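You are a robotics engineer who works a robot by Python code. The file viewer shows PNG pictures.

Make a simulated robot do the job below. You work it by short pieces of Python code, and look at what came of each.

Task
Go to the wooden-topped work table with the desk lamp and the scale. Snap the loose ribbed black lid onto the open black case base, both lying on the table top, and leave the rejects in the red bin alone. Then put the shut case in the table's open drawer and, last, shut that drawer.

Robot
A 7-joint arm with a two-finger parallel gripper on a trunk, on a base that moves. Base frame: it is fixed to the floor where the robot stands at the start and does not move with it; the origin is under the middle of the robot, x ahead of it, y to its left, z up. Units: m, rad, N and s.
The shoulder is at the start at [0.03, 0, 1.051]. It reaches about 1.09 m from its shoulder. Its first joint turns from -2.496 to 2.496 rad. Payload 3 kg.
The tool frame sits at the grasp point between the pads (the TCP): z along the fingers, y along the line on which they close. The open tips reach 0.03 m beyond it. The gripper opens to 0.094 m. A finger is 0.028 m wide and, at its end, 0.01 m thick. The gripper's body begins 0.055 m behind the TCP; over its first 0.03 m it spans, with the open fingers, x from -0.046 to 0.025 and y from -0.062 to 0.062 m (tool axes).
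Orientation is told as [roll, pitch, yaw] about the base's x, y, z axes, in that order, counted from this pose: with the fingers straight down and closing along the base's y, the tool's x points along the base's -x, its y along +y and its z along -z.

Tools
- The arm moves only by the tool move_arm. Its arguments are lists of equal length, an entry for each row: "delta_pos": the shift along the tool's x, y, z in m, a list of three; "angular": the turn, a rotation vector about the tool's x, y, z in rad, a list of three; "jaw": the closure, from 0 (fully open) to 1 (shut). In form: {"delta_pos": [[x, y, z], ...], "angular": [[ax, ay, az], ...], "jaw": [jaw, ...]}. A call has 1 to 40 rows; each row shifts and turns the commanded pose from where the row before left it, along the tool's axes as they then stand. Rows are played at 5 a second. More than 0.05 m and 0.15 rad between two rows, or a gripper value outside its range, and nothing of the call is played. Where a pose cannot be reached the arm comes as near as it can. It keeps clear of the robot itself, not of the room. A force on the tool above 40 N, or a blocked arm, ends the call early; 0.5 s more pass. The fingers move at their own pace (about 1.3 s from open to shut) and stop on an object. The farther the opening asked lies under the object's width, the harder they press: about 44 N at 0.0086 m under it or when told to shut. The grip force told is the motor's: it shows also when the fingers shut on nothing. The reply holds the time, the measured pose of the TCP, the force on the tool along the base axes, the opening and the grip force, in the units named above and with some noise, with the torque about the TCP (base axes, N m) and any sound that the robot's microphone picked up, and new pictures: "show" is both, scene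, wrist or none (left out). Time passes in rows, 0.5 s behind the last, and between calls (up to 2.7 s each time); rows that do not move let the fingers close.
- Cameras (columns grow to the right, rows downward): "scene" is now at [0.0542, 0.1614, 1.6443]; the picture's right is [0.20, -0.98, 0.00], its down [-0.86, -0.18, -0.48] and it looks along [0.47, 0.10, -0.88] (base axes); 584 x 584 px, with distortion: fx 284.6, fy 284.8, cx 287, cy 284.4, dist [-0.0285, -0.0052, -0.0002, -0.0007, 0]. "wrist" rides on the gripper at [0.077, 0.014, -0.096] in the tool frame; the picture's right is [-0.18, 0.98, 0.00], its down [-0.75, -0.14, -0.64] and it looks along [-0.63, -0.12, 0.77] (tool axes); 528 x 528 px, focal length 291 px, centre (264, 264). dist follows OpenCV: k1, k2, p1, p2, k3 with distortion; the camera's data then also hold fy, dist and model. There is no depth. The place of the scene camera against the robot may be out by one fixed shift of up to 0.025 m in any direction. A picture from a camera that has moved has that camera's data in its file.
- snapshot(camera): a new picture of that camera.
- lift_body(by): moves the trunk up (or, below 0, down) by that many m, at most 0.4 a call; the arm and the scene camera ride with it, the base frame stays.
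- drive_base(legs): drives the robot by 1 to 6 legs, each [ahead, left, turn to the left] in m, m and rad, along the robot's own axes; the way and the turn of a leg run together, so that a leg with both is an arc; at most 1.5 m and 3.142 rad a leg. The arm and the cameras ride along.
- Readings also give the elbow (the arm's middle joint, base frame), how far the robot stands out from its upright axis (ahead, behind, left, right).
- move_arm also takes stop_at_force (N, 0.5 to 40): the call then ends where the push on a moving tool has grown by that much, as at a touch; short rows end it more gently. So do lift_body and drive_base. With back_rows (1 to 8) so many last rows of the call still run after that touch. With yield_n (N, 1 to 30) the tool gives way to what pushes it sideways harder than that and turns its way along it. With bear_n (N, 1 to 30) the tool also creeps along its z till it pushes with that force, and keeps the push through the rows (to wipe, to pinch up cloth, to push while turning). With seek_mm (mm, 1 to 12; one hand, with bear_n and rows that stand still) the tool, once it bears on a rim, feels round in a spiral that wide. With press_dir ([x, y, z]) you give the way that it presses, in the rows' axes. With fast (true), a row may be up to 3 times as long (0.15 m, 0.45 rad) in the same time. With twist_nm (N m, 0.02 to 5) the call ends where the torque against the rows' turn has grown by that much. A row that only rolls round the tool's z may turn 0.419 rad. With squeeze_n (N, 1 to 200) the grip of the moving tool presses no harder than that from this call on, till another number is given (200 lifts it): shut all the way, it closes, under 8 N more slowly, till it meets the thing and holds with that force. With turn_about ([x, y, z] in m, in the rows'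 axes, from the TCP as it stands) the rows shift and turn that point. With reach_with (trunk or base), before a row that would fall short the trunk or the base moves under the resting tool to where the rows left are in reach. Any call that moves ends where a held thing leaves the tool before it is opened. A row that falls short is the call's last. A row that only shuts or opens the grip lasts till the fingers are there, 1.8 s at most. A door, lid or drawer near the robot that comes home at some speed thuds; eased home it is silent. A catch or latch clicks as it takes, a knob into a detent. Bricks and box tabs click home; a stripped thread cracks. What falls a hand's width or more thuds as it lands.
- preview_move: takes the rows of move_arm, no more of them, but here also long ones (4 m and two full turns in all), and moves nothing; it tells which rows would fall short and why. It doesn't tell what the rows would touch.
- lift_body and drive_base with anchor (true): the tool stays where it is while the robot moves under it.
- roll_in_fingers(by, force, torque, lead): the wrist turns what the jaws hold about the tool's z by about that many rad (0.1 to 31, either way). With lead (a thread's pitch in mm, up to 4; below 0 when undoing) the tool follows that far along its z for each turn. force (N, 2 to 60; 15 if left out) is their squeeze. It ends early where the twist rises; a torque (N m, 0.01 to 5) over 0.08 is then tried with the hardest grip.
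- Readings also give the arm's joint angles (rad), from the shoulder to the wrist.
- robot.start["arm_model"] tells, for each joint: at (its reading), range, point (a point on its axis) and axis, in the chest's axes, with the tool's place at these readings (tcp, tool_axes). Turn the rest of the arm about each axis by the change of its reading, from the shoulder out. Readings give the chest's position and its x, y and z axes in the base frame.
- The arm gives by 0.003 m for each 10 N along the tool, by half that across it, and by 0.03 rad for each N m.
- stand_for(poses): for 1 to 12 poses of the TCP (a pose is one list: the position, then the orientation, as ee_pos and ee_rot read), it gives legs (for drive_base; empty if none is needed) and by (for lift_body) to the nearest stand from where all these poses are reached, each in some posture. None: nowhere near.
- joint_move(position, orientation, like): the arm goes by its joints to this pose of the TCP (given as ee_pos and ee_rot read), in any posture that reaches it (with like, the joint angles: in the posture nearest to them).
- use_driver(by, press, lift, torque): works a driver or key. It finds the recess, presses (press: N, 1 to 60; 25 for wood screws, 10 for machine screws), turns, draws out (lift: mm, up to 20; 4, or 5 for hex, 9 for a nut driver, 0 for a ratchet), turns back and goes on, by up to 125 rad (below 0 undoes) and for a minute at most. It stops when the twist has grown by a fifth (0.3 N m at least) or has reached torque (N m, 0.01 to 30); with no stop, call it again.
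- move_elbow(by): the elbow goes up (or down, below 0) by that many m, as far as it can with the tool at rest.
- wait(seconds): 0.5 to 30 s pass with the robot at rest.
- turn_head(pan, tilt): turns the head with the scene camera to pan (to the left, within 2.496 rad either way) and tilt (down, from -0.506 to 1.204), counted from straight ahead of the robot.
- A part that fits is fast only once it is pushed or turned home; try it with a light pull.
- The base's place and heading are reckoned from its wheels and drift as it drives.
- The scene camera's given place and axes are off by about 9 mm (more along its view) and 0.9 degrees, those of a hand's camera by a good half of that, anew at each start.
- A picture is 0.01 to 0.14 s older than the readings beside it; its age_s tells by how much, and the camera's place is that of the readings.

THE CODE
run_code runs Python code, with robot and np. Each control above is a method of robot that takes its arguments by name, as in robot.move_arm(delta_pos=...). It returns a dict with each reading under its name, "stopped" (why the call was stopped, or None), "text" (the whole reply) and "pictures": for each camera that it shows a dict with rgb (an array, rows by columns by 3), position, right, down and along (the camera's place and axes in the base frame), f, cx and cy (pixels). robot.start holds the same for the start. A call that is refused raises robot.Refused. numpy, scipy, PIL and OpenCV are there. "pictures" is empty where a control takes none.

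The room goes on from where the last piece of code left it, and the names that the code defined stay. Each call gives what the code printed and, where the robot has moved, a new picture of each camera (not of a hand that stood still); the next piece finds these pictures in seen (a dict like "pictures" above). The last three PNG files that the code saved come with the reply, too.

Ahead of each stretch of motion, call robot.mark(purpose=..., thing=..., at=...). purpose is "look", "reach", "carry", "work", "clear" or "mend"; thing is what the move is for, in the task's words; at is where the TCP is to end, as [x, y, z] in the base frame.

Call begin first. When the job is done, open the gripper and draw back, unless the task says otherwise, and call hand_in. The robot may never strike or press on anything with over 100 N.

Request:
begin()

```text
The code runs in /workdir/runs/start0.
time_s: 0.0
ee_pos: [0.2912, 0.3818, 1.0832]
ee_rot: [0.0, 0.003, -0.001]
ft_force: [0.5, -0.9, 0.4]
torque: [0.0, -0.04, 0.0]
opening: 0.0943
grip_force: 0.0
joint angles: [-1.183, 0.14, 0.29, 0.449, -0.651, 0.321, 1.332]
elbow: [0.2505, 0.2175, 1.4736]
trunk travel left (down, up): [-0.142, 0.248]
robot x, y, heading: [-0.0021, -0.0016, -0.005]
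stands out: [0.346, 0.287, 0.446, 0.269]
chest position: [0.0013, 0.0031, 1.1349]
chest axes: [[1.0, 0.0, -0.0014], [0.0, 1.0, -0.0028], [0.0014, 0.0028, 1.0]]
head pan, tilt: [0.202, 1.066]
at 0 s; pictures: scene, wrist
```

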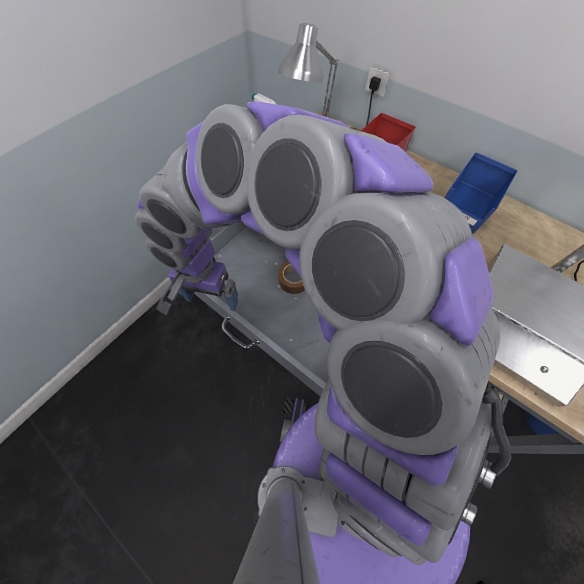

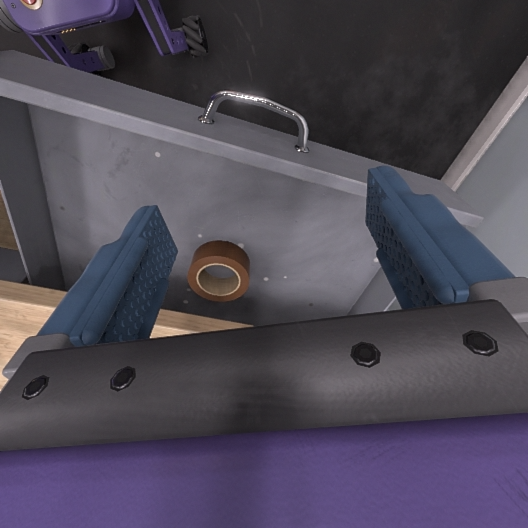

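```python
s=robot.start
for k,v in s.items():
    if k not in('pictures',): print(k,v)
for k,p in s['pictures'].items():
    print(k,{a:b for a,b in p.items() if a!='rgb'})
from PIL import Image
Image.fromarray(s['pictures']['scene']['rgb']).resize((1168,1168),Image.LANCZOS).save('s0.png')
print([m for m in dir(robot) if not m.startswith('_')])
```

```text
stopped None
text time_s: 0.0
ee_pos: [0.2912, 0.3818, 1.0832]
ee_rot: [0.0, 0.003, -0.001]
ft_force: [0.5, -0.9, 0.4]
torque: [0.0, -0.04, 0.0]
opening: 0.0943
grip_force: 0.0
joint angles: [-1.183, 0.14, 0.29, 0.449, -0.651, 0.321, 1.332]
elbow: [0.2505, 0.2175, 1.4736]
trunk travel left (down, up): [-0.142, 0.248]
robot x, y, heading: [-0.0021, -0.0016, -0.005]
stands out: [0.346, 0.287, 0.446, 0.269]
chest position: [0.0013, 0.0031, 1.1349]
chest axes: [[1.0, 0.0, -0.0014], [0.0, 1.0, -0.0028], [0.0014, 0.0028, 1.0]]
head pan, tilt: [0.202, 1.066]
time_s 0.0
ee_pos [0.2912, 0.3818, 1.0832]
ee_rot [0.0, 0.003, -0.001]
ft_force [0.5, -0.9, 0.4]
torque [0.0, -0.04, 0.0]
opening 0.0943
grip_force 0.0
joint angles [-1.183, 0.14, 0.29, 0.449, -0.651, 0.321, 1.332]
elbow [0.2505, 0.2175, 1.4736]
trunk travel left (down, up) [-0.142, 0.248]
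robot x, y, heading [-0.0021, -0.0016, -0.005]
stands out [0.346, 0.287, 0.446, 0.269]
chest position [0.0013, 0.0031, 1.1349]
chest axes [[1.0, 0.0, -0.0014], [0.0, 1.0, -0.0028], [0.0014, 0.0028, 1.0]]
head pan, tilt [0.202, 1.066]
arm_model {'at': [-1.18333, 0.13945, 0.2892, 0.44907, -0.65083, 0.32184, 1.33169], 'range': [[-2.46091, 2.46091], [-0.41888, 0.64577], [-0.62832, 0.62832], [-0.29671, 0.64577], [-2.86234, 2.86234], [-0.68068, 0.68068], [-3.00197, 3.00197]], 'point': [[0.0285, -0.0029, -0.0841], [0.0389, 0.0227, 0.1341], [0.0772, 0.0652, 0.2562], [0.2475, 0.2117, 0.3393], [0.2608, 0.2664, 0.3008], [0.2876, 0.3765, 0.1475], [0.2877, 0.3768, 0.0875]], 'axis': [[0.0014, 0.0028, -1.0], [-2.7777, 1.1333, -0.0008], [0.6914, 1.6941, -0.8073], [-2.7677, 2.0828, 2.0003], [0.1952, 0.8018, -0.5648], [-2.9148, 0.7099, 0.0006], [0.001, 0.0048, -1.0]], 'slides': [False, False, False, False, False, False, False], 'tcp': [0.2878, 0.3774, -0.0475], 'tool_axes': [[-1.0, -0.0002, -0.001], [-0.0002, 1.0, 0.0048], [0.001, 0.0048, -1.0]]}
scene {'position': array([0.0542, 0.1614, 1.6443]), 'right': array([ 0.2018, -0.9794,  0.0024]), 'down': array([-0.8584, -0.178 , -0.4811]), 'along': array([ 0.4716,  0.095 , -0.8767]), 'f': 284.6, 'cx': 287.0, 'cy': 284.4, 'fy': 284.8, 'dist': array([-0.0285, -0.0052, -0.0002, -0.0007,  0.    ]), 'model': 'radial', 'age_s': 0.027}
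wrist {'position': array([0.2147, 0.398 , 1.179 ]), 'right': array([ 0.186 ,  0.9825, -0.0034]), 'down': array([ 0.7548, -0.1407,  0.6406]), 'along': array([ 0.629 , -0.1216, -0.7679]), 'f': 291.3, 'cx': 264.0, 'cy': 264.0, 'age_s': 0.025}
['Refused', 'start']
at 0 s; pictures: s0.png
```

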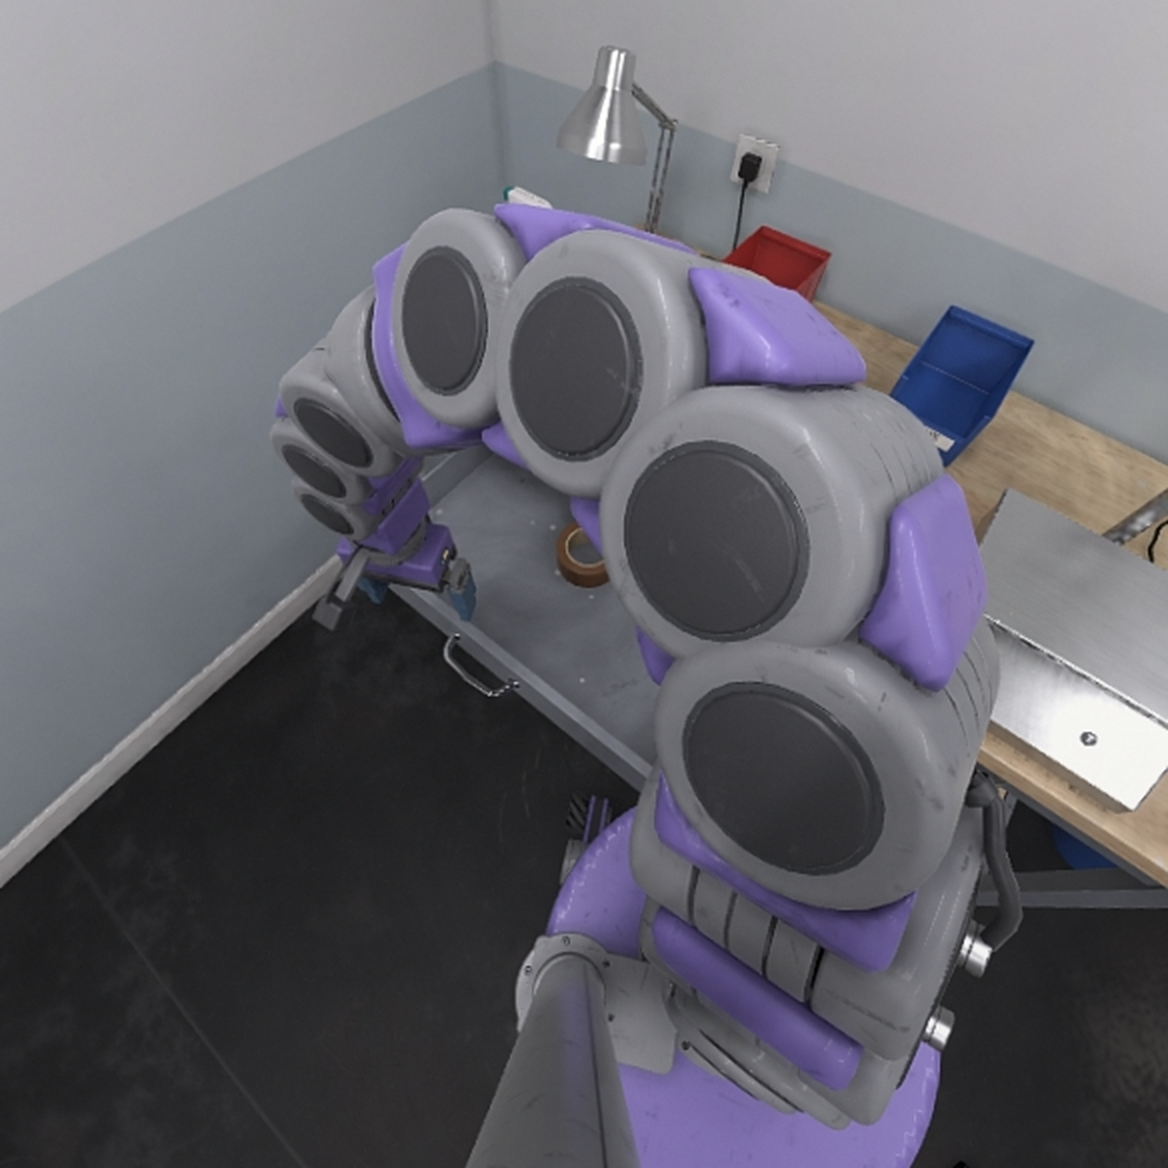

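```python
import cv2
from scipy.spatial.transform import Rotation as Rot
np.set_printoptions(precision=4,suppress=True)
def ray(p,u,v):
    K=np.array([[p['f'],0,p['cx']],[0,p.get('fy',p['f']),p['cy']],[0,0,1.]])
    d=np.array(p.get('dist',np.zeros(5)),float)
    x,y=cv2.undistortPoints(np.array([[[u,v]]],float),K,d)[0,0]
    r=x*np.array(p['right'])+y*np.array(p['down'])+np.array(p['along'])
    return np.array(p['position']),r/np.linalg.norm(r)
def onz(p,u,v,z):
    o,r=ray(p,u,v); return o+r*(z-o[2])/r[2]
def tri(*obs):
    A=np.zeros((3,3));b=np.zeros(3);L=[]
    for p,u,v in obs:
        o,r=ray(p,u,v);M=np.eye(3)-np.outer(r,r);A+=M;b+=M@o;L.append((o,M))
    X=np.linalg.solve(A,b)
    return X,[round(float(np.linalg.norm(M@(X-o))),4) for o,M in L]
def proj(p,X):
    X=np.atleast_2d(X)-np.array(p['position'])
    c=np.stack([X@np.array(p['right']),X@np.array(p['down']),X@np.array(p['along'])],1)
    K=np.array([[p['f'],0,p['cx']],[0,p.get('fy',p['f']),p['cy']],[0,0,1.]])
    d=np.array(p.get('dist',np.zeros(5)),float)
    return cv2.projectPoints(c,np.zeros(3),np.zeros(3),K,d)[0][:,0]
def crop(p,box,name,sc=4,gamma=1.0):
    a=p['rgb'][box[1]:box[3],box[0]:box[2]].astype(float)/255
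    a=(a**gamma*255).astype(np.uint8)
    Image.fromarray(a).resize((a.shape[1]*sc,a.shape[0]*sc),Image.BICUBIC).save(name)
S0=s['pictures']['scene'];W0=s['pictures']['wrist']
print(tri((S0,228,319),(W0,302,148)))
print(tri((S0,257,343),(W0,206,120)))
print(tri((S0,293,273),(W0,218,278)))
for z in(0.75,0.8,0.85,0.9):
    print(z,onz(W0,0,281,z),onz(W0,250,325,z),onz(S0,492,374,z),onz(S0,583,432,z),onz(S0,410,151,z),onz(S0,583,232,z))
print(onz(S0,0,443,0),onz(S0,165,297,0))
```

```text
(array([0.3617, 0.4239, 0.7561]), [0.0012, 0.0012])
(array([0.297 , 0.3055, 0.7749]), [0.0007, 0.0007])
(array([0.569 , 0.2426, 0.7732]), [0.0034, 0.0034])
0.75 [ 0.5122 -0.2037  0.75  ] [0.7416 0.2637 0.75  ] [ 0.3531 -0.4325  0.75  ] [ 0.2288 -0.6903  0.75  ] [ 1.3907 -0.1837  0.75  ] [ 1.034 -0.911  0.75 ]
0.8 [ 0.4775 -0.1336  0.8   ] [0.6802 0.2794 0.8   ] [ 0.3363 -0.3993  0.8   ] [ 0.219  -0.6427  0.8   ] [ 1.316  -0.1644  0.8   ] [ 0.9792 -0.851   0.8   ]
0.85 [ 0.4429 -0.0634  0.85  ] [0.6187 0.295  0.85  ] [ 0.3196 -0.3661  0.85  ] [ 0.2093 -0.5951  0.85  ] [ 1.2413 -0.1451  0.85  ] [ 0.9244 -0.7911  0.85  ]
0.9 [0.4082 0.0067 0.9   ] [0.5573 0.3107 0.9   ] [ 0.3029 -0.3329  0.9   ] [ 0.1995 -0.5474  0.9   ] [ 1.1666 -0.1258  0.9   ] [ 0.8697 -0.7311  0.9   ]
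[-0.2959  1.6206  0.    ] [0.6878 1.092  0.    ]
at 0 s; pictures: none, as the robot has not moved
```

```python
R0=np.diag([-1.,1,-1])
def Rm(rpy): return Rot.from_euler('xyz',rpy).as_matrix()@R0
def rpy(R): return Rot.from_matrix(R@R0.T).as_euler('xyz')
last=s
def cur(): return np.array(last['ee_pos']),Rm(last['ee_rot'])
def rows_from(poses,jaws,start=None):
    p,R=start or cur();D=[];A=[]
    for q,Q in poses:
        D.append((R.T@(q-p)).tolist());A.append(Rot.from_matrix(R.T@Q).as_rotvec().tolist());p,R=q,Q
    return dict(delta_pos=D,angular=A,jaw=[float(j) for j in jaws])
def plan(wps,j0,step=0.04,astep=0.12,start=None):
    # wps: list of (pos,R,jaw[,step])
    p,R=start or cur();poses=[];J=[];j=j0
    for w in wps:
        q,Q,jq=np.array(w[0],float),w[1],w[2];st=w[3] if len(w)>3 else step
        rv=Rot.from_matrix(R.T@Q).as_rotvec()
        n=int(max(1,np.ceil(np.linalg.norm(q-p)/st),np.ceil(np.linalg.norm(rv)/astep)))
        for i in range(1,n+1):
            f=i/n;poses.append((p+(q-p)*f,R@Rot.from_rotvec(rv*f).as_matrix()));J.append(j+(jq-j)*f)
        p,R,j=q,Q,jq
    return rows_from(poses,J,start)
def go(rows,**kw):
    global last
    last=robot.move_arm(**rows,**kw);print(last['text']);return last
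yawT=np.radians(-26);nT=np.array([np.cos(yawT),np.sin(yawT),0]);tT=np.array([-np.sin(yawT),np.cos(yawT),0])
r=plan([([0.47,-0.12,1.15],Rm([0,0,yawT]),0)],0)
print(len(r['jaw']));print(robot.preview_move(**r)['text'])
```

```text
14
every row is in reach
at 0 s; pictures: scene, wrist
```

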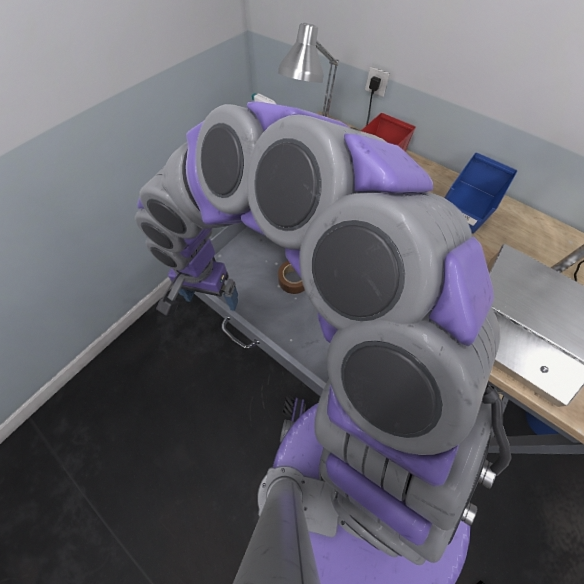

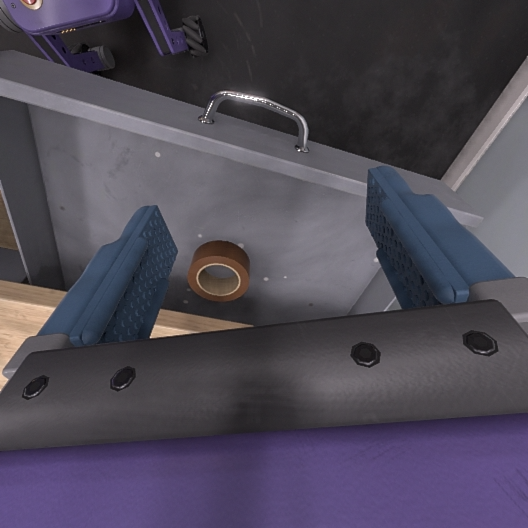

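```python
tgt=[0.49,-0.07,1.14]
robot.mark(purpose="look",thing="lid and case base on the table",at=tgt)
r=plan([(tgt,Rm([0,0,yawT]),0)],0)
go(r);
```

```text
time_s: 3.8
ee_pos: [0.4875, -0.0698, 1.1436]
ee_rot: [-0.003, 0.002, -0.45]
ft_force: [-0.4, -0.1, 0.1]
torque: [0.02, -0.03, 0.05]
opening: 0.0943
grip_force: 0.1
joint angles: [-0.305, 0.079, 0.49, 0.393, -0.981, 0.445, 0.757]
elbow: [0.2848, -0.131, 1.4745]
joints allow a turn about the tool's z of: [2.967, -3.665]
trunk travel left (down, up): [-0.142, 0.248]
robot x, y, heading: [-0.0021, -0.0016, -0.005]
stands out: [0.552, 0.287, 0.271, 0.269]
chest position: [0.0008, -0.0002, 1.1344]
chest axes: [[1.0, 0.0, -0.0018], [0.0, 1.0, 0.0002], [0.0018, -0.0002, 1.0]]
head pan, tilt: [0.202, 1.066]
at 4 s; pictures: scene, wrist
```

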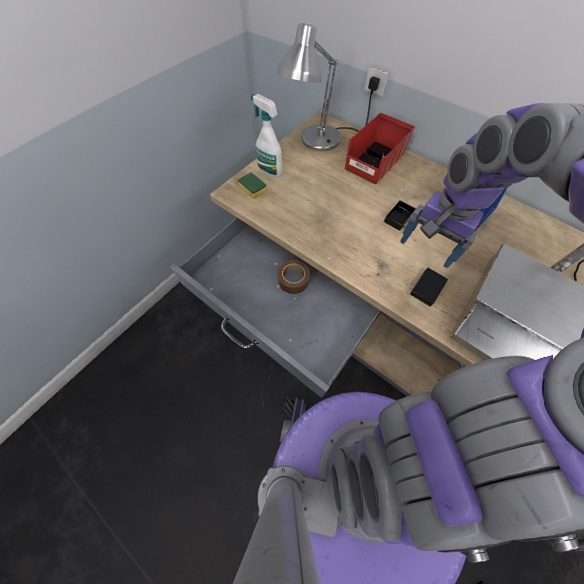

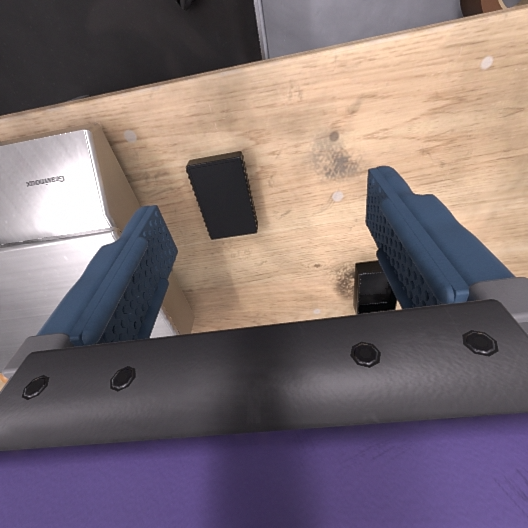

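```python
S1=seen['scene'];W1=seen['wrist']
def avg(cam,n=6):
    ps=[robot.snapshot(camera=cam)['pictures'][cam] for i in range(n)]
    p=dict(ps[-1]);p['rgb']=np.mean([q['rgb'].astype(float) for q in ps],0)
    for k in('position','right','down','along'): p[k]=np.mean([q[k] for q in ps],0)
    return p
S1=avg('scene');W1=avg('wrist')
crop(S1,(370,190,470,310),'a.png',9,0.55)
crop(W1,(170,140,280,250),'b.png',9,0.55)
crop(W1,(330,240,420,330),'c.png',9,0.55)
```

```text
at 4 s; pictures: a.png, b.png, c.png
```

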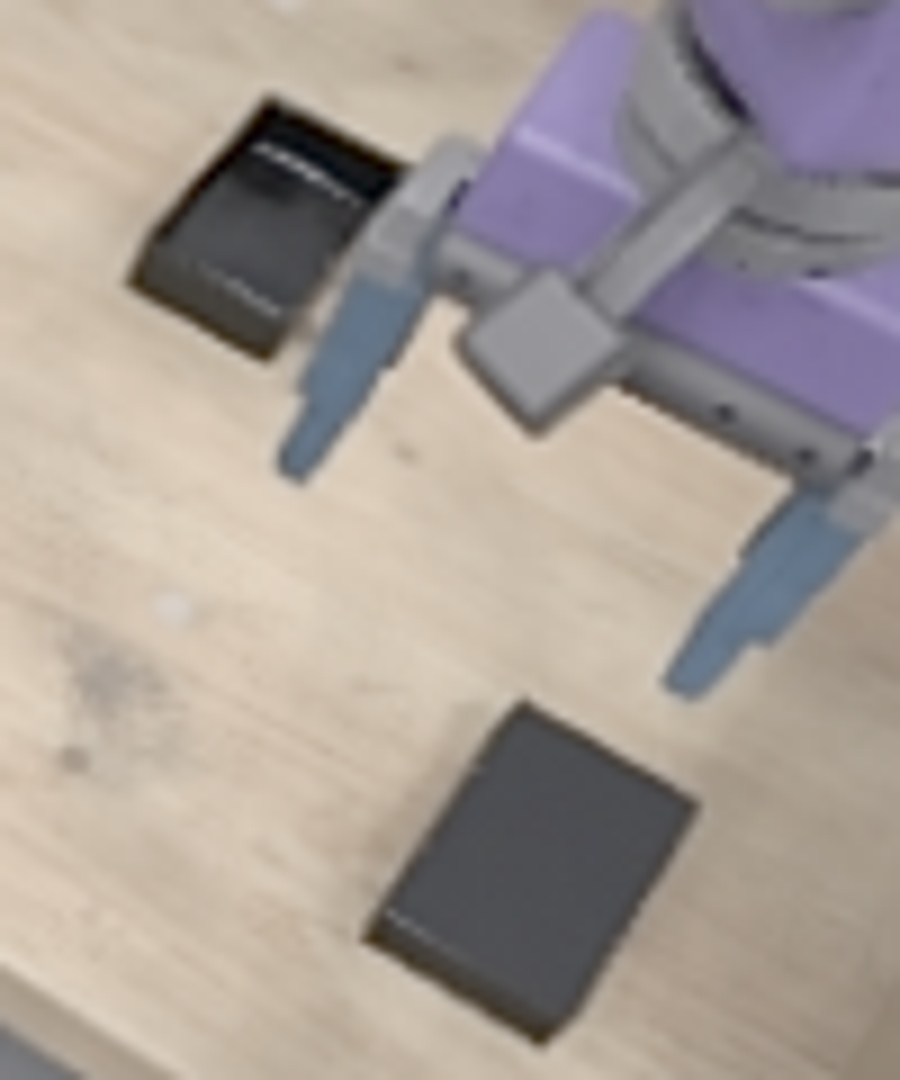

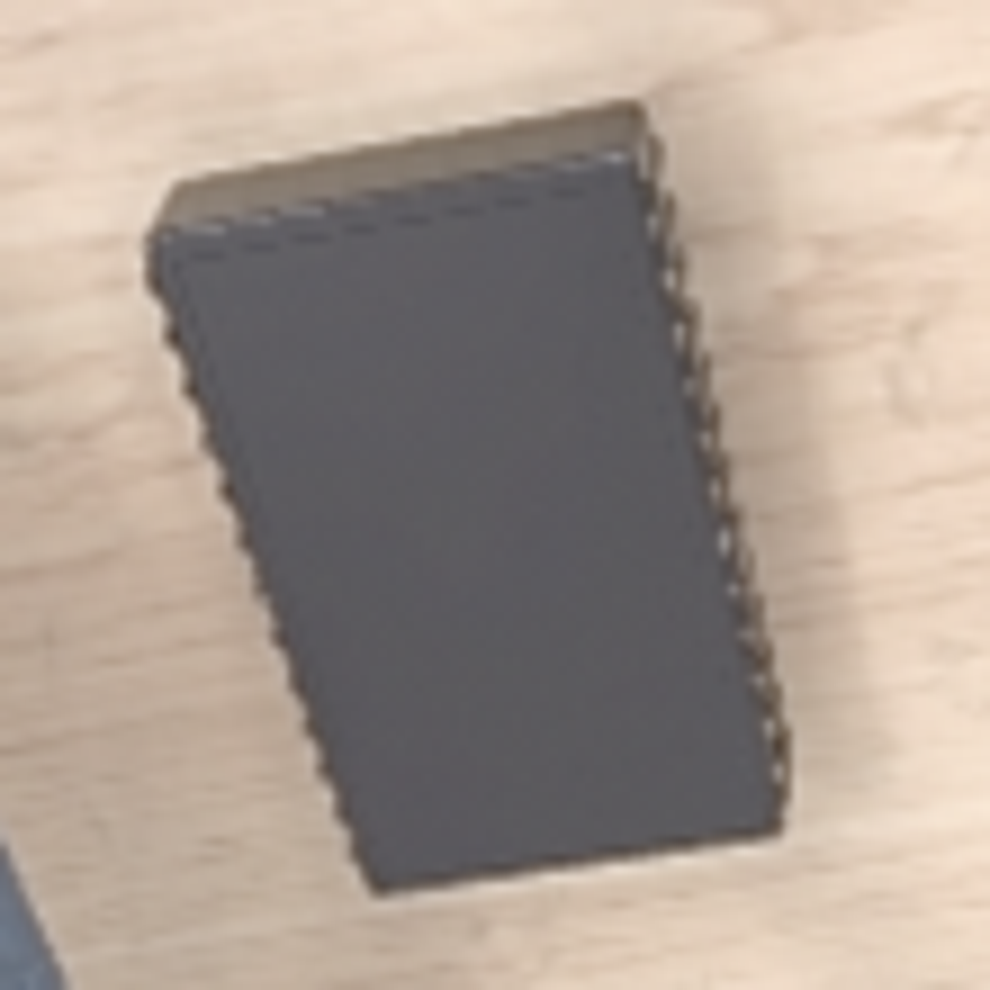

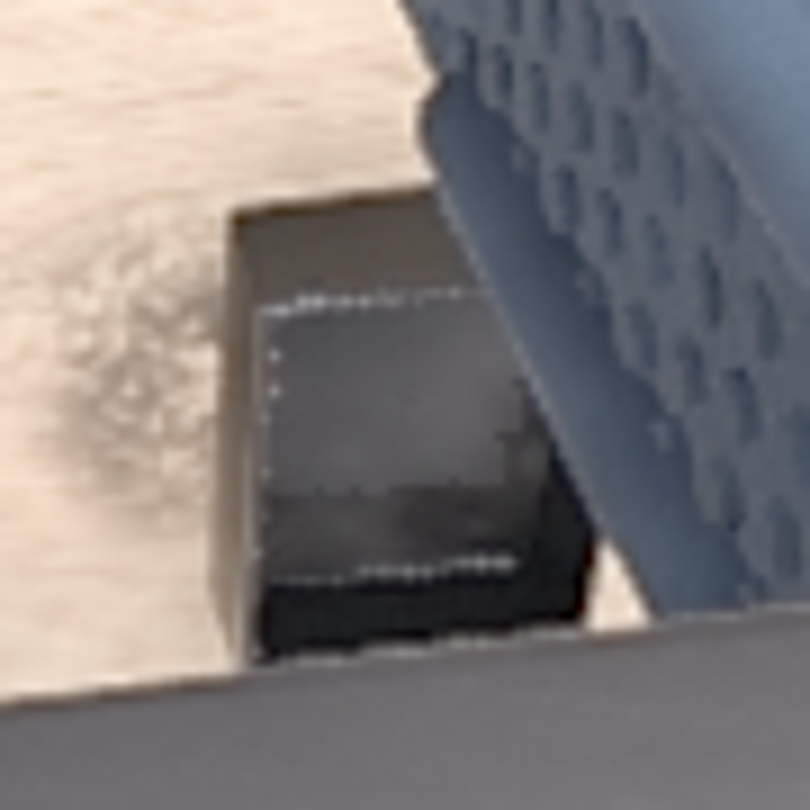

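```python
def c(p,b,sc,X,Y): return (p,b[0]+X/sc,b[1]+Y/sc)
sb=(370,190);wb=(170,140);wc=(330,240)
for a,b in [((565,1015),(150,235)),((385,908),(635,155)),((522,700),(780,835)),((700,802),(375,897)),((362,938),(640,98)),((543,1047),(178,185))]:
    print('lid',tri(c(S1,sb,9,*a),c(W1,wb,9,*b)))
print(tri(c(S1,sb,9,175,608),(W1,338,197.5)),tri(c(S1,sb,9,73,758),(W1,334.5,136.5)),tri(c(S1,sb,9,405,450),(W1,318,266)))
print('base',tri(c(S1,sb,9,265,362),c(W1,wc,9,230,212)))
for z in (0.81,0.82,0.83,0.84):
    P=np.array([onz(*c(W1,wb,9,*b),z) for b in [(150,235),(635,155),(780,835),(375,897)]])
    print(z,P.mean(0),[np.linalg.norm(P[i]-P[(i+1)%4]).round(4) for i in range(4)],[np.degrees(np.arctan2(*(P[(i+1)%4]-P[i])[1::-1])).round(1) for i in range(4)])
print([onz(*c(S1,sb,9,*a),0.82) for a in[(125,285),(265,362)]],[onz(*c(S1,sb,9,*a),0.845) for a in[(145,240),(270,95),(410,165)]])
print({k:v for k,v in W1.items() if k!='rgb'})
```

```text
lid (array([ 0.4776, -0.1808,  0.9041]), [0.005, 0.005])
lid (array([ 0.5046, -0.1217,  0.9086]), [0.0055, 0.0055])
lid (array([ 0.6103, -0.1786,  0.8869]), [0.0052, 0.0052])
lid (array([ 0.588 , -0.2466,  0.8736]), [0.004, 0.004])
lid (array([ 0.5039, -0.1219,  0.8886]), [0.0055, 0.0055])
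lid (array([ 0.4786, -0.1841,  0.8792]), [0.0055, 0.0055])
(array([ 0.6093, -0.0521,  0.9143]), [0.0046, 0.0046]) (array([ 0.5478, -0.0226,  0.9029]), [0.0044, 0.0044]) (array([ 0.6108, -0.0948,  1.0115]), [0.0037, 0.0037])
base (array([ 0.6851, -0.0705,  0.9554]), [0.0009, 0.0009])
0.81 [ 0.5714 -0.2118  0.81  ] [np.float64(0.083), np.float64(0.1353), np.float64(0.0828), np.float64(0.1369)] [np.float64(63.0), np.float64(-27.1), np.float64(-115.9), np.float64(153.0)]
0.82 [ 0.5681 -0.2074  0.82  ] [np.float64(0.0811), np.float64(0.1322), np.float64(0.0809), np.float64(0.1338)] [np.float64(63.0), np.float64(-27.1), np.float64(-115.9), np.float64(153.0)]
0.83 [ 0.5647 -0.203   0.83  ] [np.float64(0.0792), np.float64(0.129), np.float64(0.079), np.float64(0.1306)] [np.float64(63.0), np.float64(-27.1), np.float64(-115.9), np.float64(153.0)]
0.84 [ 0.5613 -0.1987  0.84  ] [np.float64(0.0772), np.float64(0.1259), np.float64(0.0771), np.float64(0.1274)] [np.float64(63.0), np.float64(-27.1), np.float64(-115.9), np.float64(153.0)]
[array([ 0.8372, -0.0562,  0.82  ]), array([ 0.8074, -0.1149,  0.82  ])] [array([ 0.8397, -0.057 ,  0.845 ]), array([ 0.9341, -0.1074,  0.845 ]), array([ 0.9056, -0.1662,  0.845 ])]
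{'position': array([ 0.4254, -0.0231,  1.2409]), 'right': array([ 0.5923,  0.8057, -0.0021]), 'down': array([ 0.6182, -0.4529,  0.6425]), 'along': array([ 0.5167, -0.3818, -0.7663]), 'f': 291.3, 'cx': 264.0, 'cy': 264.0, 'age_s': 0.024}
at 4 s; pictures: none, as the robot has not moved
```

```python
crop(W0,(0,260,270,340),'a.png',4)
crop(W1,(0,0,528,140),'b.png',3)
crop(S1,(160,170,420,410),'c.png',4)
```

```text
at 4 s; pictures: a.png, b.png, c.png
```

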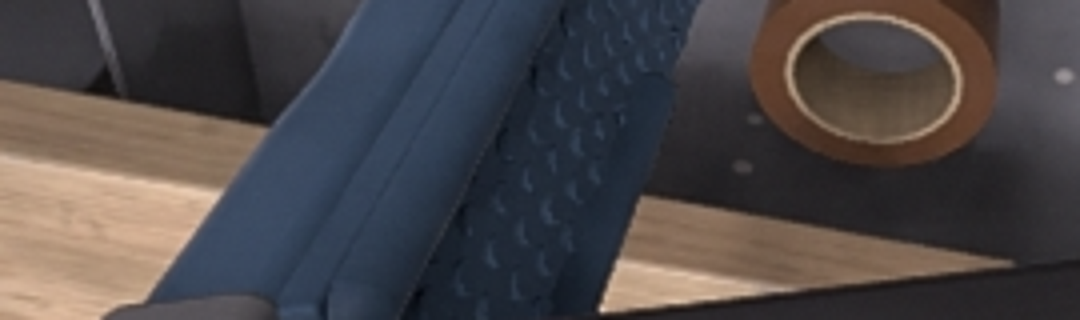

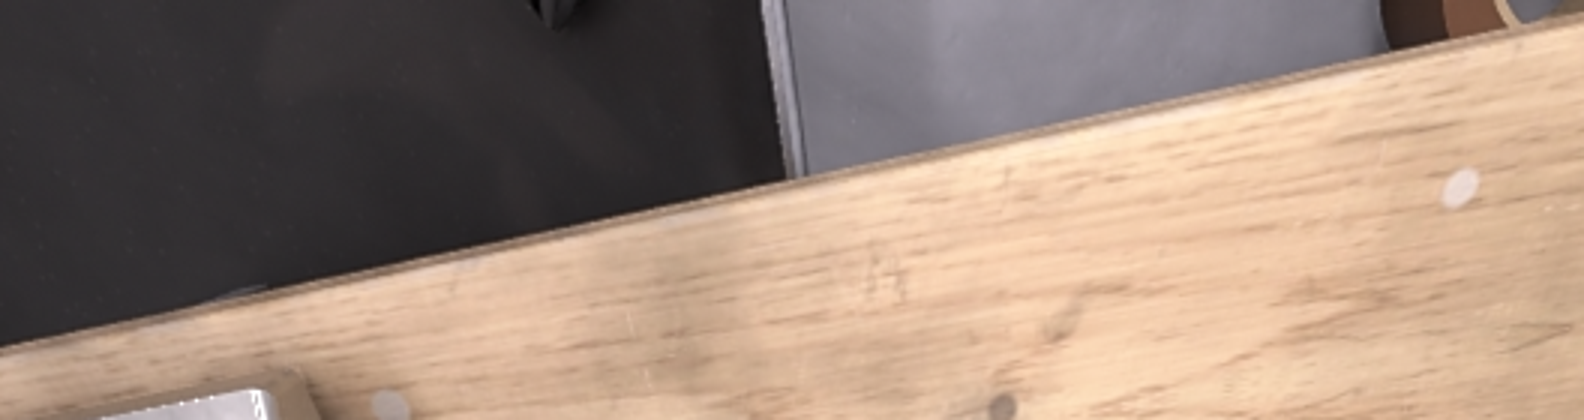

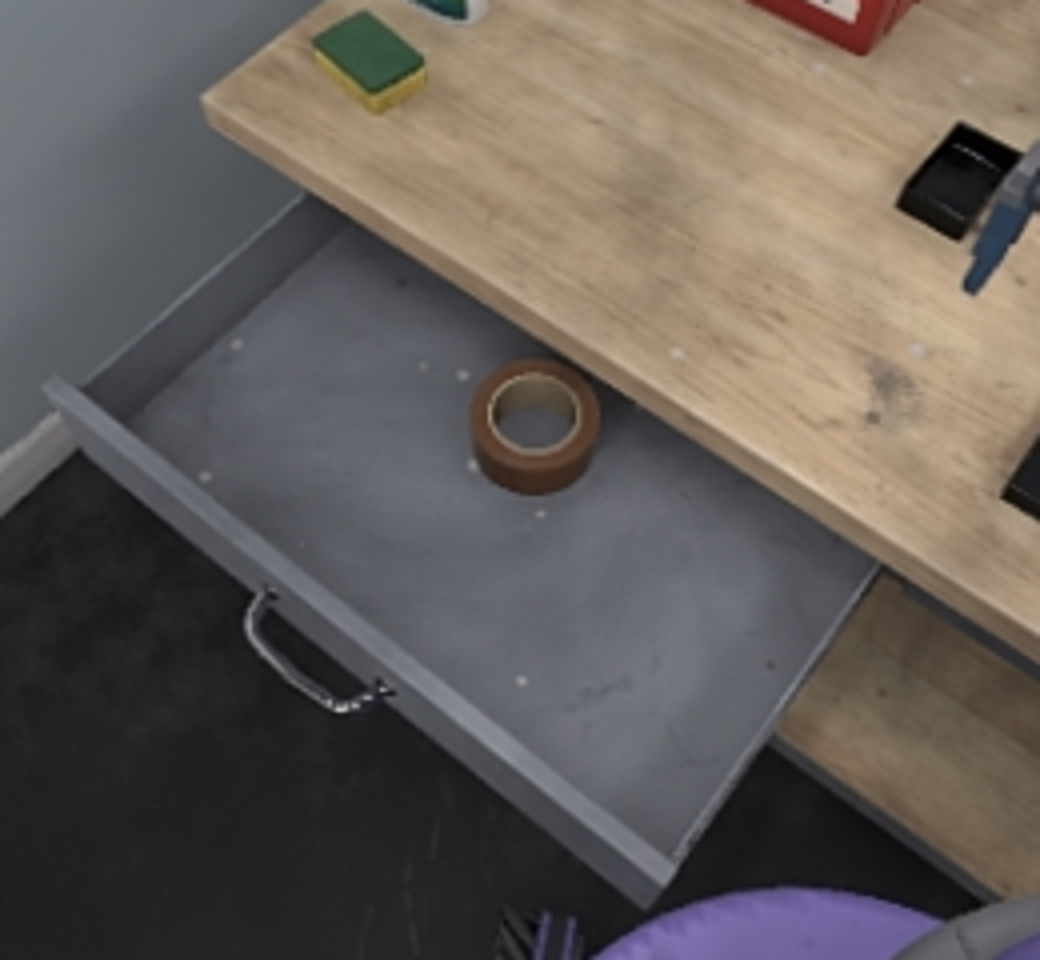

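```python
for z in (0.84,0.86,0.87,0.88,0.9):
    a=[onz(W0,0,260+153/4,z),onz(W0,215/4,260+190/4,z),onz(W0,780/4,260+290/4,z)]
    b=[onz(W1,0,354/3,z),onz(W1,800/3,187/3,z),onz(W1,1580/3,24/3,z)]
    d=[onz(S1,160+203/4,170+98/4,z),onz(S1,160+1036/4,170+632/4,z)]
    print(z,np.array(a)@nT,np.array(b)@nT,np.array(d)@nT,np.array(a)@tT,np.array(b)@tT)
db=(160,170)
def nt(X): return np.array([X@nT,X@tT,X[2]])
for a,b in [((521,681),(157.5,155)),((463,375),(266.5,279)),((423,366),(285.5,278)),((237,345),(376,260)),((55,375),(484,218)),((675,865),(14,50)),((535,412),(218.5,279.5)),((270,594),(302.5,149)),((384,689),(206,121))]:
    X,e=tri(c(S1,db,4,*a),(W0,*b));print(X,nt(X),e)
```

```text
0.84 [0.4829 0.4838 0.4887] [0.4262 0.4293 0.4317] [0.4663 0.454 ] [0.1157 0.1992 0.4442] [-0.1812  0.1613  0.4334]
0.86 [0.4555 0.4564 0.461 ] [0.4245 0.4275 0.4298] [0.4542 0.4422] [0.1355 0.2141 0.4446] [-0.1639  0.1615  0.4201]
0.87 [0.4418 0.4426 0.4471] [0.4237 0.4266 0.4288] [0.4482 0.4363] [0.1454 0.2215 0.4448] [-0.1552  0.1616  0.4134]
0.88 [0.4281 0.4289 0.4333] [0.4228 0.4256 0.4278] [0.4421 0.4305] [0.1553 0.229  0.4451] [-0.1466  0.1617  0.4067]
0.9 [0.4007 0.4015 0.4055] [0.4212 0.4238 0.4259] [0.4301 0.4187] [0.1752 0.2439 0.4455] [-0.1293  0.1619  0.3934]
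[0.3414 0.2055 0.7272] [0.2168 0.3343 0.7272] [0.0016, 0.0016]
[0.636  0.3217 0.7155] [0.4306 0.5679 0.7155] [0.0008, 0.0008]
[0.6373 0.3622 0.7182] [0.414  0.6049 0.7182] [0.0016, 0.0016]
[0.6289 0.5515 0.7105] [0.3235 0.7714 0.7105] [0.0019, 0.0019]
[0.5145 0.6802 0.7829] [0.1642 0.8369 0.7829] [0.0104, 0.0104]
[0.203  0.0686 0.7234] [0.1524 0.1507 0.7234] [0.0222, 0.0222]
[0.5766 0.2393 0.7663] [0.4133 0.4678 0.7663] [0.0014, 0.0014]
[0.364  0.4245 0.7549] [0.141  0.5411 0.7549] [0.0015, 0.0015]
[0.2975 0.3062 0.78  ] [0.1331 0.4056 0.78  ] [0.0011, 0.0011]
at 4 s; pictures: none, as the robot has not moved
```

```python
zT=0.882
P=np.array([onz(*c(W1,wb,9,*b),0.902) for b in [(150,235),(635,155),(780,835),(375,897)]]);print(P,P.mean(0),nt(P.mean(0)))
print([nt(x) for x in P])
print([nt(onz(*c(W1,wb,9,*b),zT)) for b in [(178,185),(640,98)]])
print('base w',nt(onz(*c(W1,wc,9,230,212),zT)),nt(onz(*c(W1,wc,9,435,187),zT)),nt(onz(*c(W1,wc,9,207,585),zT)),[nt(onz(*c(W1,wc,9,258,308),z)) for z in(0.90,0.91,0.92)])
print('base s',[nt(onz(*c(S1,sb,9,*a),zT)) for a in[(125,285),(265,362)]],[nt(onz(*c(S1,sb,9,*a),zT+0.028)) for a in[(145,240),(270,95),(410,165)]])
print('lid s',[nt(onz(*c(S1,sb,9,*a),0.902)) for a in[(565,1015),(385,908),(522,700),(700,802)]])
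def B(n,t,z): return n*nT+t*tT+np.array([0,0,z])
poses=[list(P.mean(0)+[0,0,0.015])+[0,0,-0.47],list(B(0.77,0.28,0.935))+[0,0,-0.47],list(B(0.28,0.30,0.76))+[0,0,-0.47]]
print(robot.stand_for(poses=poses)['text'])
for q in poses:
    print(robot.preview_move(**rows_from([(np.array(q[:3]),Rm(q[3:]))],[0]))['text'])
```

```text
[[ 0.4778 -0.1762  0.902 ]
 [ 0.5074 -0.118   0.902 ]
 [ 0.6021 -0.1666  0.902 ]
 [ 0.5737 -0.2252  0.902 ]] [ 0.5403 -0.1715  0.902 ] [0.5608 0.0827 0.902 ]
[array([0.5067, 0.0511, 0.902 ]), array([0.5078, 0.1163, 0.902 ]), array([0.6142, 0.1142, 0.902 ]), array([0.6144, 0.0491, 0.902 ])]
[array([0.5074, 0.0505, 0.882 ]), array([0.5073, 0.1159, 0.882 ])]
base w [0.7135 0.2558 0.882 ] [0.7141 0.2913 0.882 ] [0.813  0.2531 0.882 ] [array([0.7206, 0.2565, 0.9   ]), array([0.7109, 0.2539, 0.91  ]), array([0.7013, 0.2512, 0.92  ])]
base s [array([0.7173, 0.3051, 0.882 ]), array([0.7163, 0.2442, 0.882 ])] [array([0.7148, 0.3045, 0.91  ]), array([0.813 , 0.3009, 0.91  ]), array([0.8132, 0.2409, 0.91  ])]
lid s [array([0.5134, 0.0421, 0.902 ]), array([0.5134, 0.1059, 0.902 ]), array([0.617 , 0.1035, 0.902 ]), array([0.6164, 0.038 , 0.902 ])]
legs: [[0.075, -0.075, 0.0]]
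by: 0.0
every row is in reach
would fall short: row 1 (row 1: the arm can't take that pose from this posture; short by 0.07 m and 0.0 rad; no clear posture reaches the last pose from here; it does with the base 0.1 m ahead and 0.0 to the left; it does with the tool turned by [0.087, -0.244, 0.0] rad about the base axes; with reach_with the robot looks for a place from which the rows are in reach)
every row is in reach
at 4 s; pictures: scene, wrist
```

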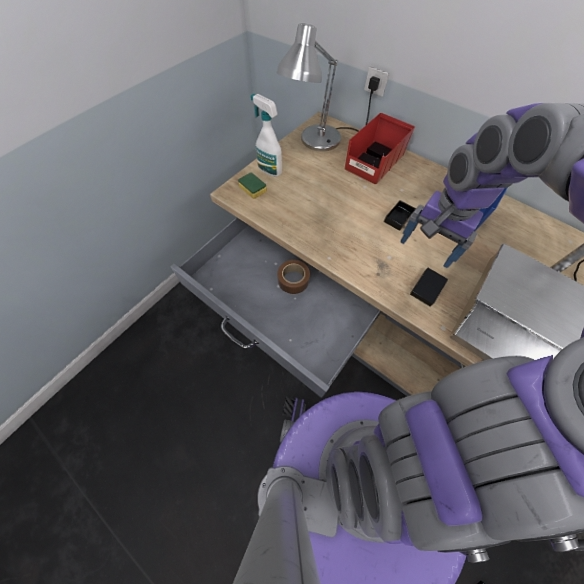

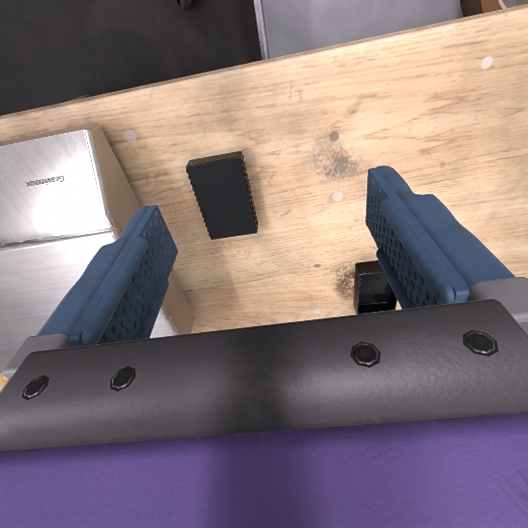

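```python
crop(S1,(240,330,480,584),'a.png',4,0.6)
crop(W0,(0,0,260,130),'b.png',4,0.6)
crop(S0,(440,330,584,500),'c.png',5,0.6)
for z in(0.05,0.1): print('wheel W1',nt(onz(W1,185,10,z)),'wheel S',nt(onz(S1,293,399,z)),'W0',nt(onz(W0,200,55,z)),nt(onz(W0,105,70,z)))
for z in(0.1,0.2,0.3,0.4): print(z,'shelf',nt(onz(S1,354,357,z)),nt(onz(S1,408,395,z)),'disc',nt(onz(S1,350,392,z)),nt(onz(S1,275,465,z)),nt(onz(S1,465,556,z)),'thing',nt(onz(W1,80,96,z)))
for z in(0.8,0.82,0.84): print(z,'drawer front corner',nt(onz(*c(S1,db,4,675,865),z)),nt(onz(*c(S1,db,4,660,888),z)),nt(onz(*c(S1,db,4,55,375),z)),nt(onz(*c(S1,db,4,42,388),z)),nt(onz(W0,484,218,z)),nt(onz(W0,474,227,z)),nt(onz(W1,261,30,z)))
```

```text
wheel W1 [ 0.3256 -0.0721  0.05  ] wheel S [0.1489 0.2556 0.05  ] W0 [0.1525 0.275  0.05  ] [ 0.2737 -0.0179  0.05  ]
wheel W1 [ 0.3284 -0.0621  0.1   ] wheel S [0.1437 0.2527 0.1   ] W0 [0.1465 0.2828 0.1   ] [0.2624 0.0029 0.1   ]
0.1 shelf [0.5176 0.1186 0.1   ] [ 0.5182 -0.207   0.1   ] disc [0.3494 0.0399 0.1   ] [-0.1381  0.144   0.1   ] [ 0.0773 -0.7079  0.1   ] thing [ 0.4765 -0.497   0.1   ]
0.2 shelf [0.4828 0.1215 0.2   ] [ 0.4834 -0.1829  0.2   ] disc [0.3256 0.048  0.2   ] [-0.1305  0.1453  0.2   ] [ 0.071  -0.6515  0.2   ] thing [ 0.4692 -0.4389  0.2   ]
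0.3 shelf [0.4481 0.1245 0.3   ] [ 0.4486 -0.1589  0.3   ] disc [0.3017 0.056  0.3   ] [-0.1228  0.1467  0.3   ] [ 0.0648 -0.595   0.3   ] thing [ 0.4618 -0.3808  0.3   ]
0.4 shelf [0.4133 0.1275 0.4   ] [ 0.4138 -0.1348  0.4   ] disc [0.2778 0.0641 0.4   ] [-0.1151  0.148   0.4   ] [ 0.0585 -0.5385  0.4   ] thing [ 0.4544 -0.3227  0.4   ]
0.8 drawer front corner [0.1589 0.1528 0.8   ] [0.1395 0.1525 0.8   ] [0.1688 0.8171 0.8   ] [0.1526 0.8159 0.8   ] [0.1501 0.8269 0.8   ] [0.1674 0.8238 0.8   ] [0.4008 0.1597 0.8   ]
0.82 drawer front corner [0.1547 0.1531 0.82  ] [0.1357 0.1528 0.82  ] [0.1644 0.8017 0.82  ] [0.1486 0.8005 0.82  ] [0.1432 0.8071 0.82  ] [0.1596 0.8042 0.82  ] [0.4004 0.16   0.82  ]
0.84 drawer front corner [0.1504 0.1534 0.84  ] [0.132  0.1531 0.84  ] [0.1599 0.7862 0.84  ] [0.1445 0.7851 0.84  ] [0.1362 0.7874 0.84  ] [0.1517 0.7845 0.84  ] [0.4    0.1603 0.84  ]
at 4 s; pictures: a.png, b.png, c.png
```

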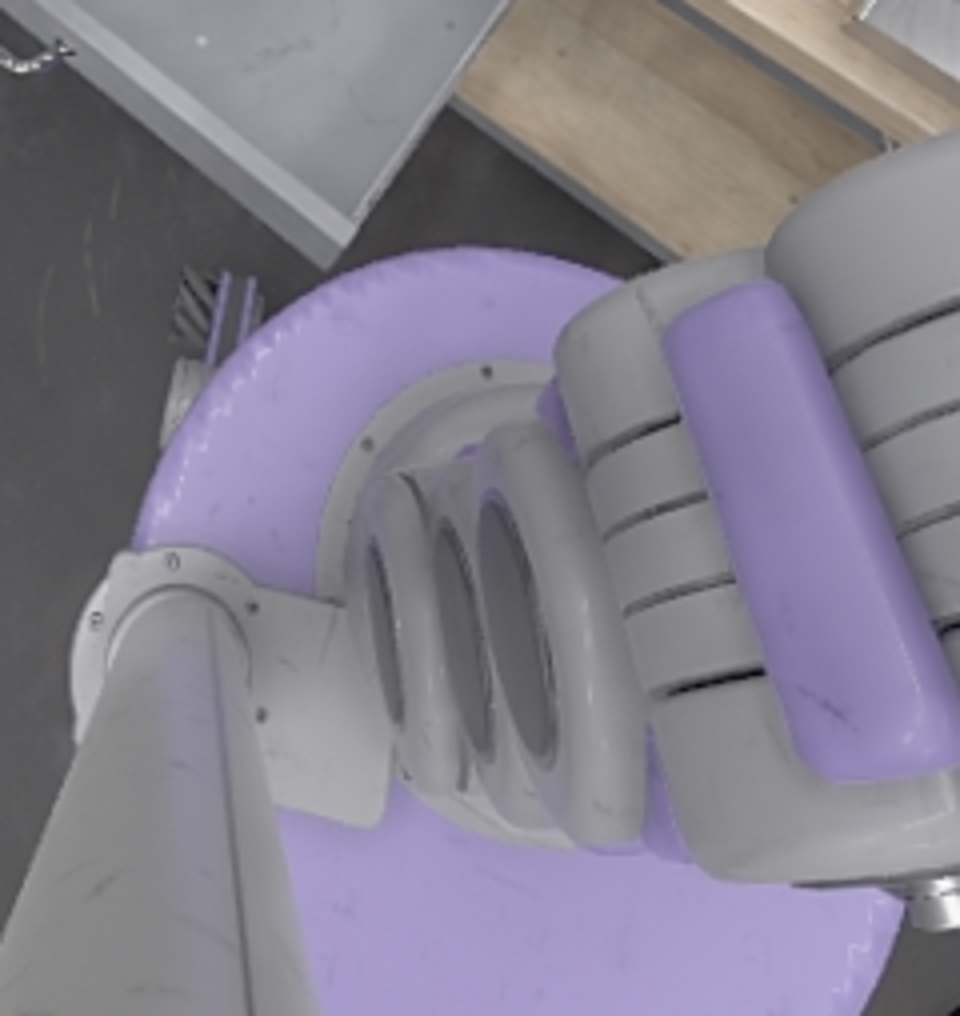

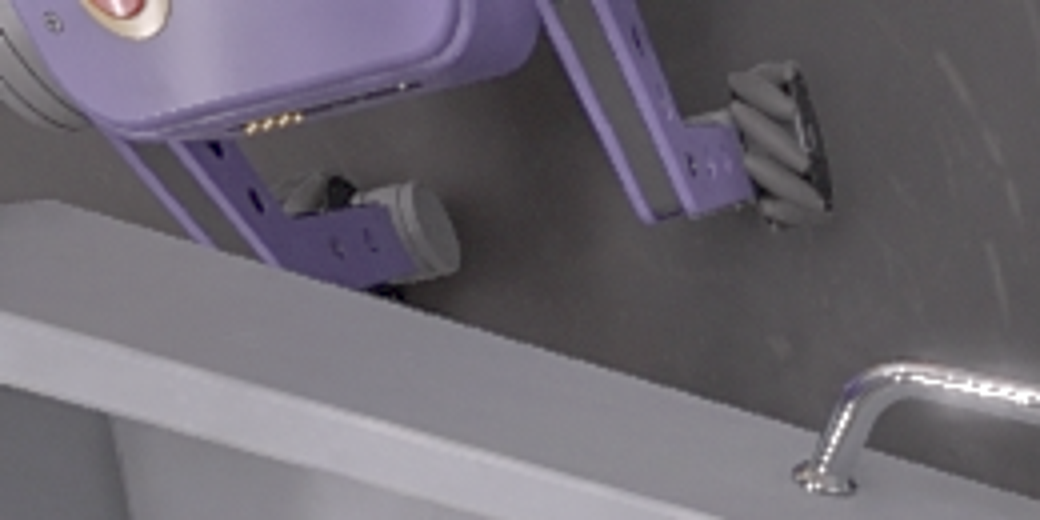

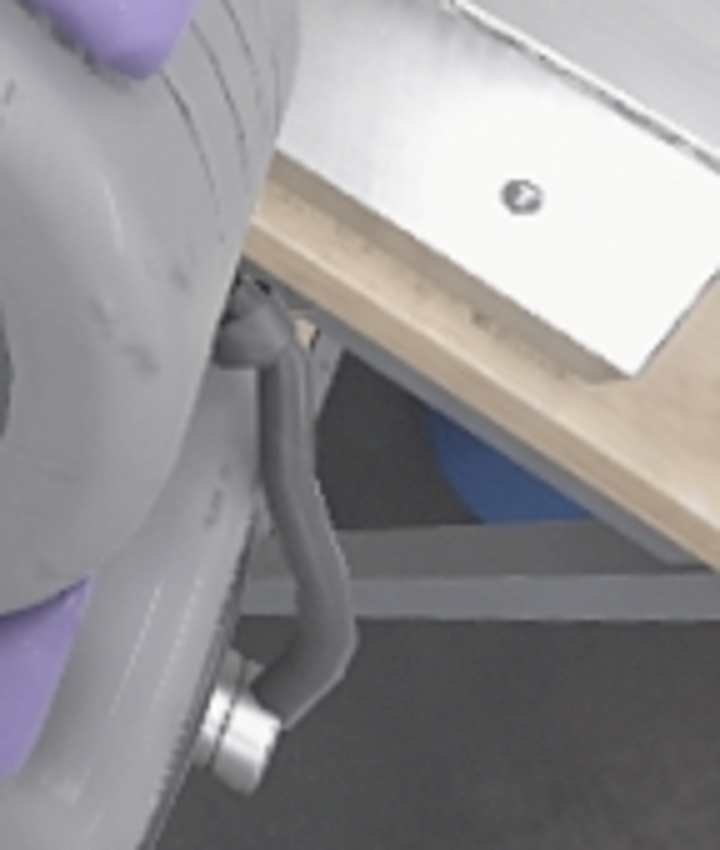

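```python
ab=(240,330)
for X,Y in[(133,545),(175,430),(230,355),(300,297),(380,260),(470,246),(560,260),(620,283),(903,905),(865,1010)]:
    a=onz(*c(S1,ab,4,X,Y),1.03);b=onz(*c(S1,ab,4,X,Y),0.82)
    print(a,np.hypot(*a[:2]).round(3),np.degrees(np.arctan2(a[1],a[0])).round(),nt(b))
print(nt(onz(W1,80,95,0)),[nt(onz(S1,410,333,z)) for z in(0.78,0.8)],[nt(onz(S0,575,442,z)) for z in(0.78,0.8)])
for dn,dt in[(0.14,-0.07),(0.14,-0.06)]:
    Wp=dict(W1);Wp['position']=W1['position']+B(dn,dt,0)
    print(B(dn,dt,0),proj(Wp,[B(n,t,0.91) for n,t in[(.713,.255),(.713,.317),(.815,.315),(.815,.253)]]))
```

```text
[0.0061 0.1725 1.03  ] 0.173 88.0 [-0.0875  0.1554  0.82  ]
[0.0565 0.1635 1.03  ] 0.173 71.0 [-0.0214  0.1741  0.82  ]
[0.0943 0.1438 1.03  ] 0.172 57.0 [0.0357 0.1726 0.82  ]
[0.1276 0.1143 1.03  ] 0.171 42.0 [0.0932 0.1565 0.82  ]
[0.1531 0.077  1.03  ] 0.171 27.0 [0.1459 0.1266 0.82  ]
[0.169  0.0324 1.03  ] 0.172 11.0 [0.1913 0.0822 0.82  ]
[ 0.1711 -0.0135  1.03  ] 0.172 -5.0 [0.2209 0.0281 0.82  ]
[ 0.1659 -0.0442  1.03  ] 0.172 -15.0 [ 0.2326 -0.012   0.82  ]
[-0.0631 -0.1738  1.03  ] 0.185 -110.0 [ 0.0328 -0.3029  0.82  ]
[-0.1015 -0.1575  1.03  ] 0.187 -123.0 [-0.0231 -0.3058  0.82  ]
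[ 0.4809 -0.5532  0.    ] [array([0.456 , 0.0363, 0.78  ]), array([0.4451, 0.0392, 0.8   ])] [array([ 0.4495, -0.483 ,  0.78  ]), array([ 0.4386, -0.468 ,  0.8   ])]
[ 0.0951 -0.1243  0.    ] [[422.3499 182.1059]
 [477.6832 173.1838]
 [455.3705 242.956 ]
 [409.0774 249.2636]]
[ 0.0995 -0.1153  0.    ] [[413.6392 183.5105]
 [468.6006 174.6483]
 [447.7928 243.9885]
 [401.7619 250.2604]]
at 4 s; pictures: none, as the robot has not moved
```

```python
robot.mark(purpose="reach",thing="work table, to the ribbed black lid",at=[0.587,-0.187,1.143])
last=robot.drive_base(legs=[[0.10,-0.117,0.0]]);print(last['text'])
```

```text
time_s: 5.7
ee_pos: [0.5912, -0.1914, 1.144]
ee_rot: [-0.003, 0.002, -0.45]
ft_force: [0.8, 0.2, -0.7]
torque: [0.02, 0.03, 0.01]
opening: 0.0943
grip_force: 0.1
joint angles: [-0.305, 0.079, 0.49, 0.393, -0.981, 0.445, 0.756]
elbow: [0.3893, -0.2529, 1.476]
trunk travel left (down, up): [-0.142, 0.248]
robot x, y, heading: [0.1023, -0.121, 0.003]
stands out: [0.552, 0.298, 0.271, 0.264]
chest position: [0.1041, -0.1221, 1.1346]
chest axes: [[1.0, 0.0008, -0.0019], [-0.0008, 1.0, 0.0003], [0.0019, -0.0003, 1.0]]
head pan, tilt: [0.202, 1.066]
at 6 s; pictures: scene, wrist
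```

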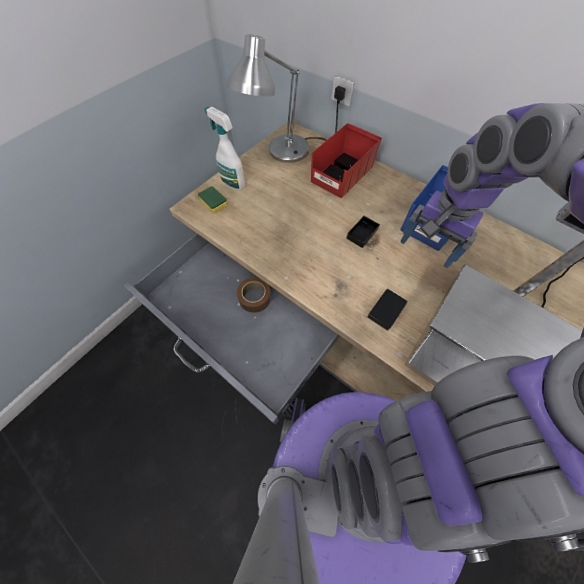

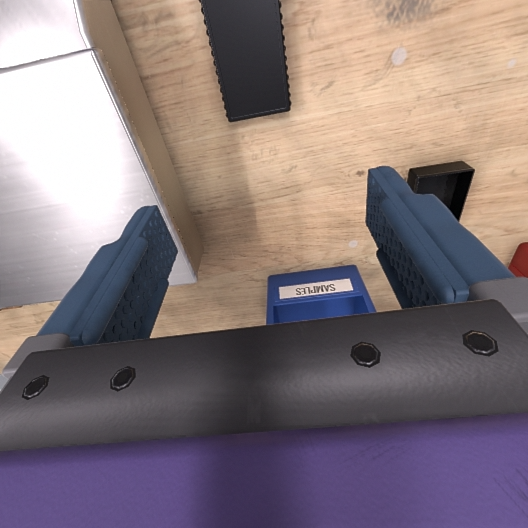

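```python
S2=avg('scene');W2=avg('wrist')
crop(S2,(335,205,395,260),'a.png',16,0.5)
crop(W2,(395,150,485,230),'b.png',11,0.5)
crop(W2,(185,0,305,135),'c.png',8,0.55)
print({k:v for k,v in W2.items() if k!='rgb'})
```

```text
{'position': array([ 0.5278, -0.1435,  1.2401]), 'right': array([ 0.5935,  0.8048, -0.0001]), 'down': array([ 0.6192, -0.4565,  0.6389]), 'along': array([ 0.5141, -0.3793, -0.7692]), 'f': 291.3, 'cx': 264.0, 'cy': 264.0, 'age_s': 0.042}
at 6 s; pictures: a.png, b.png, c.png
```

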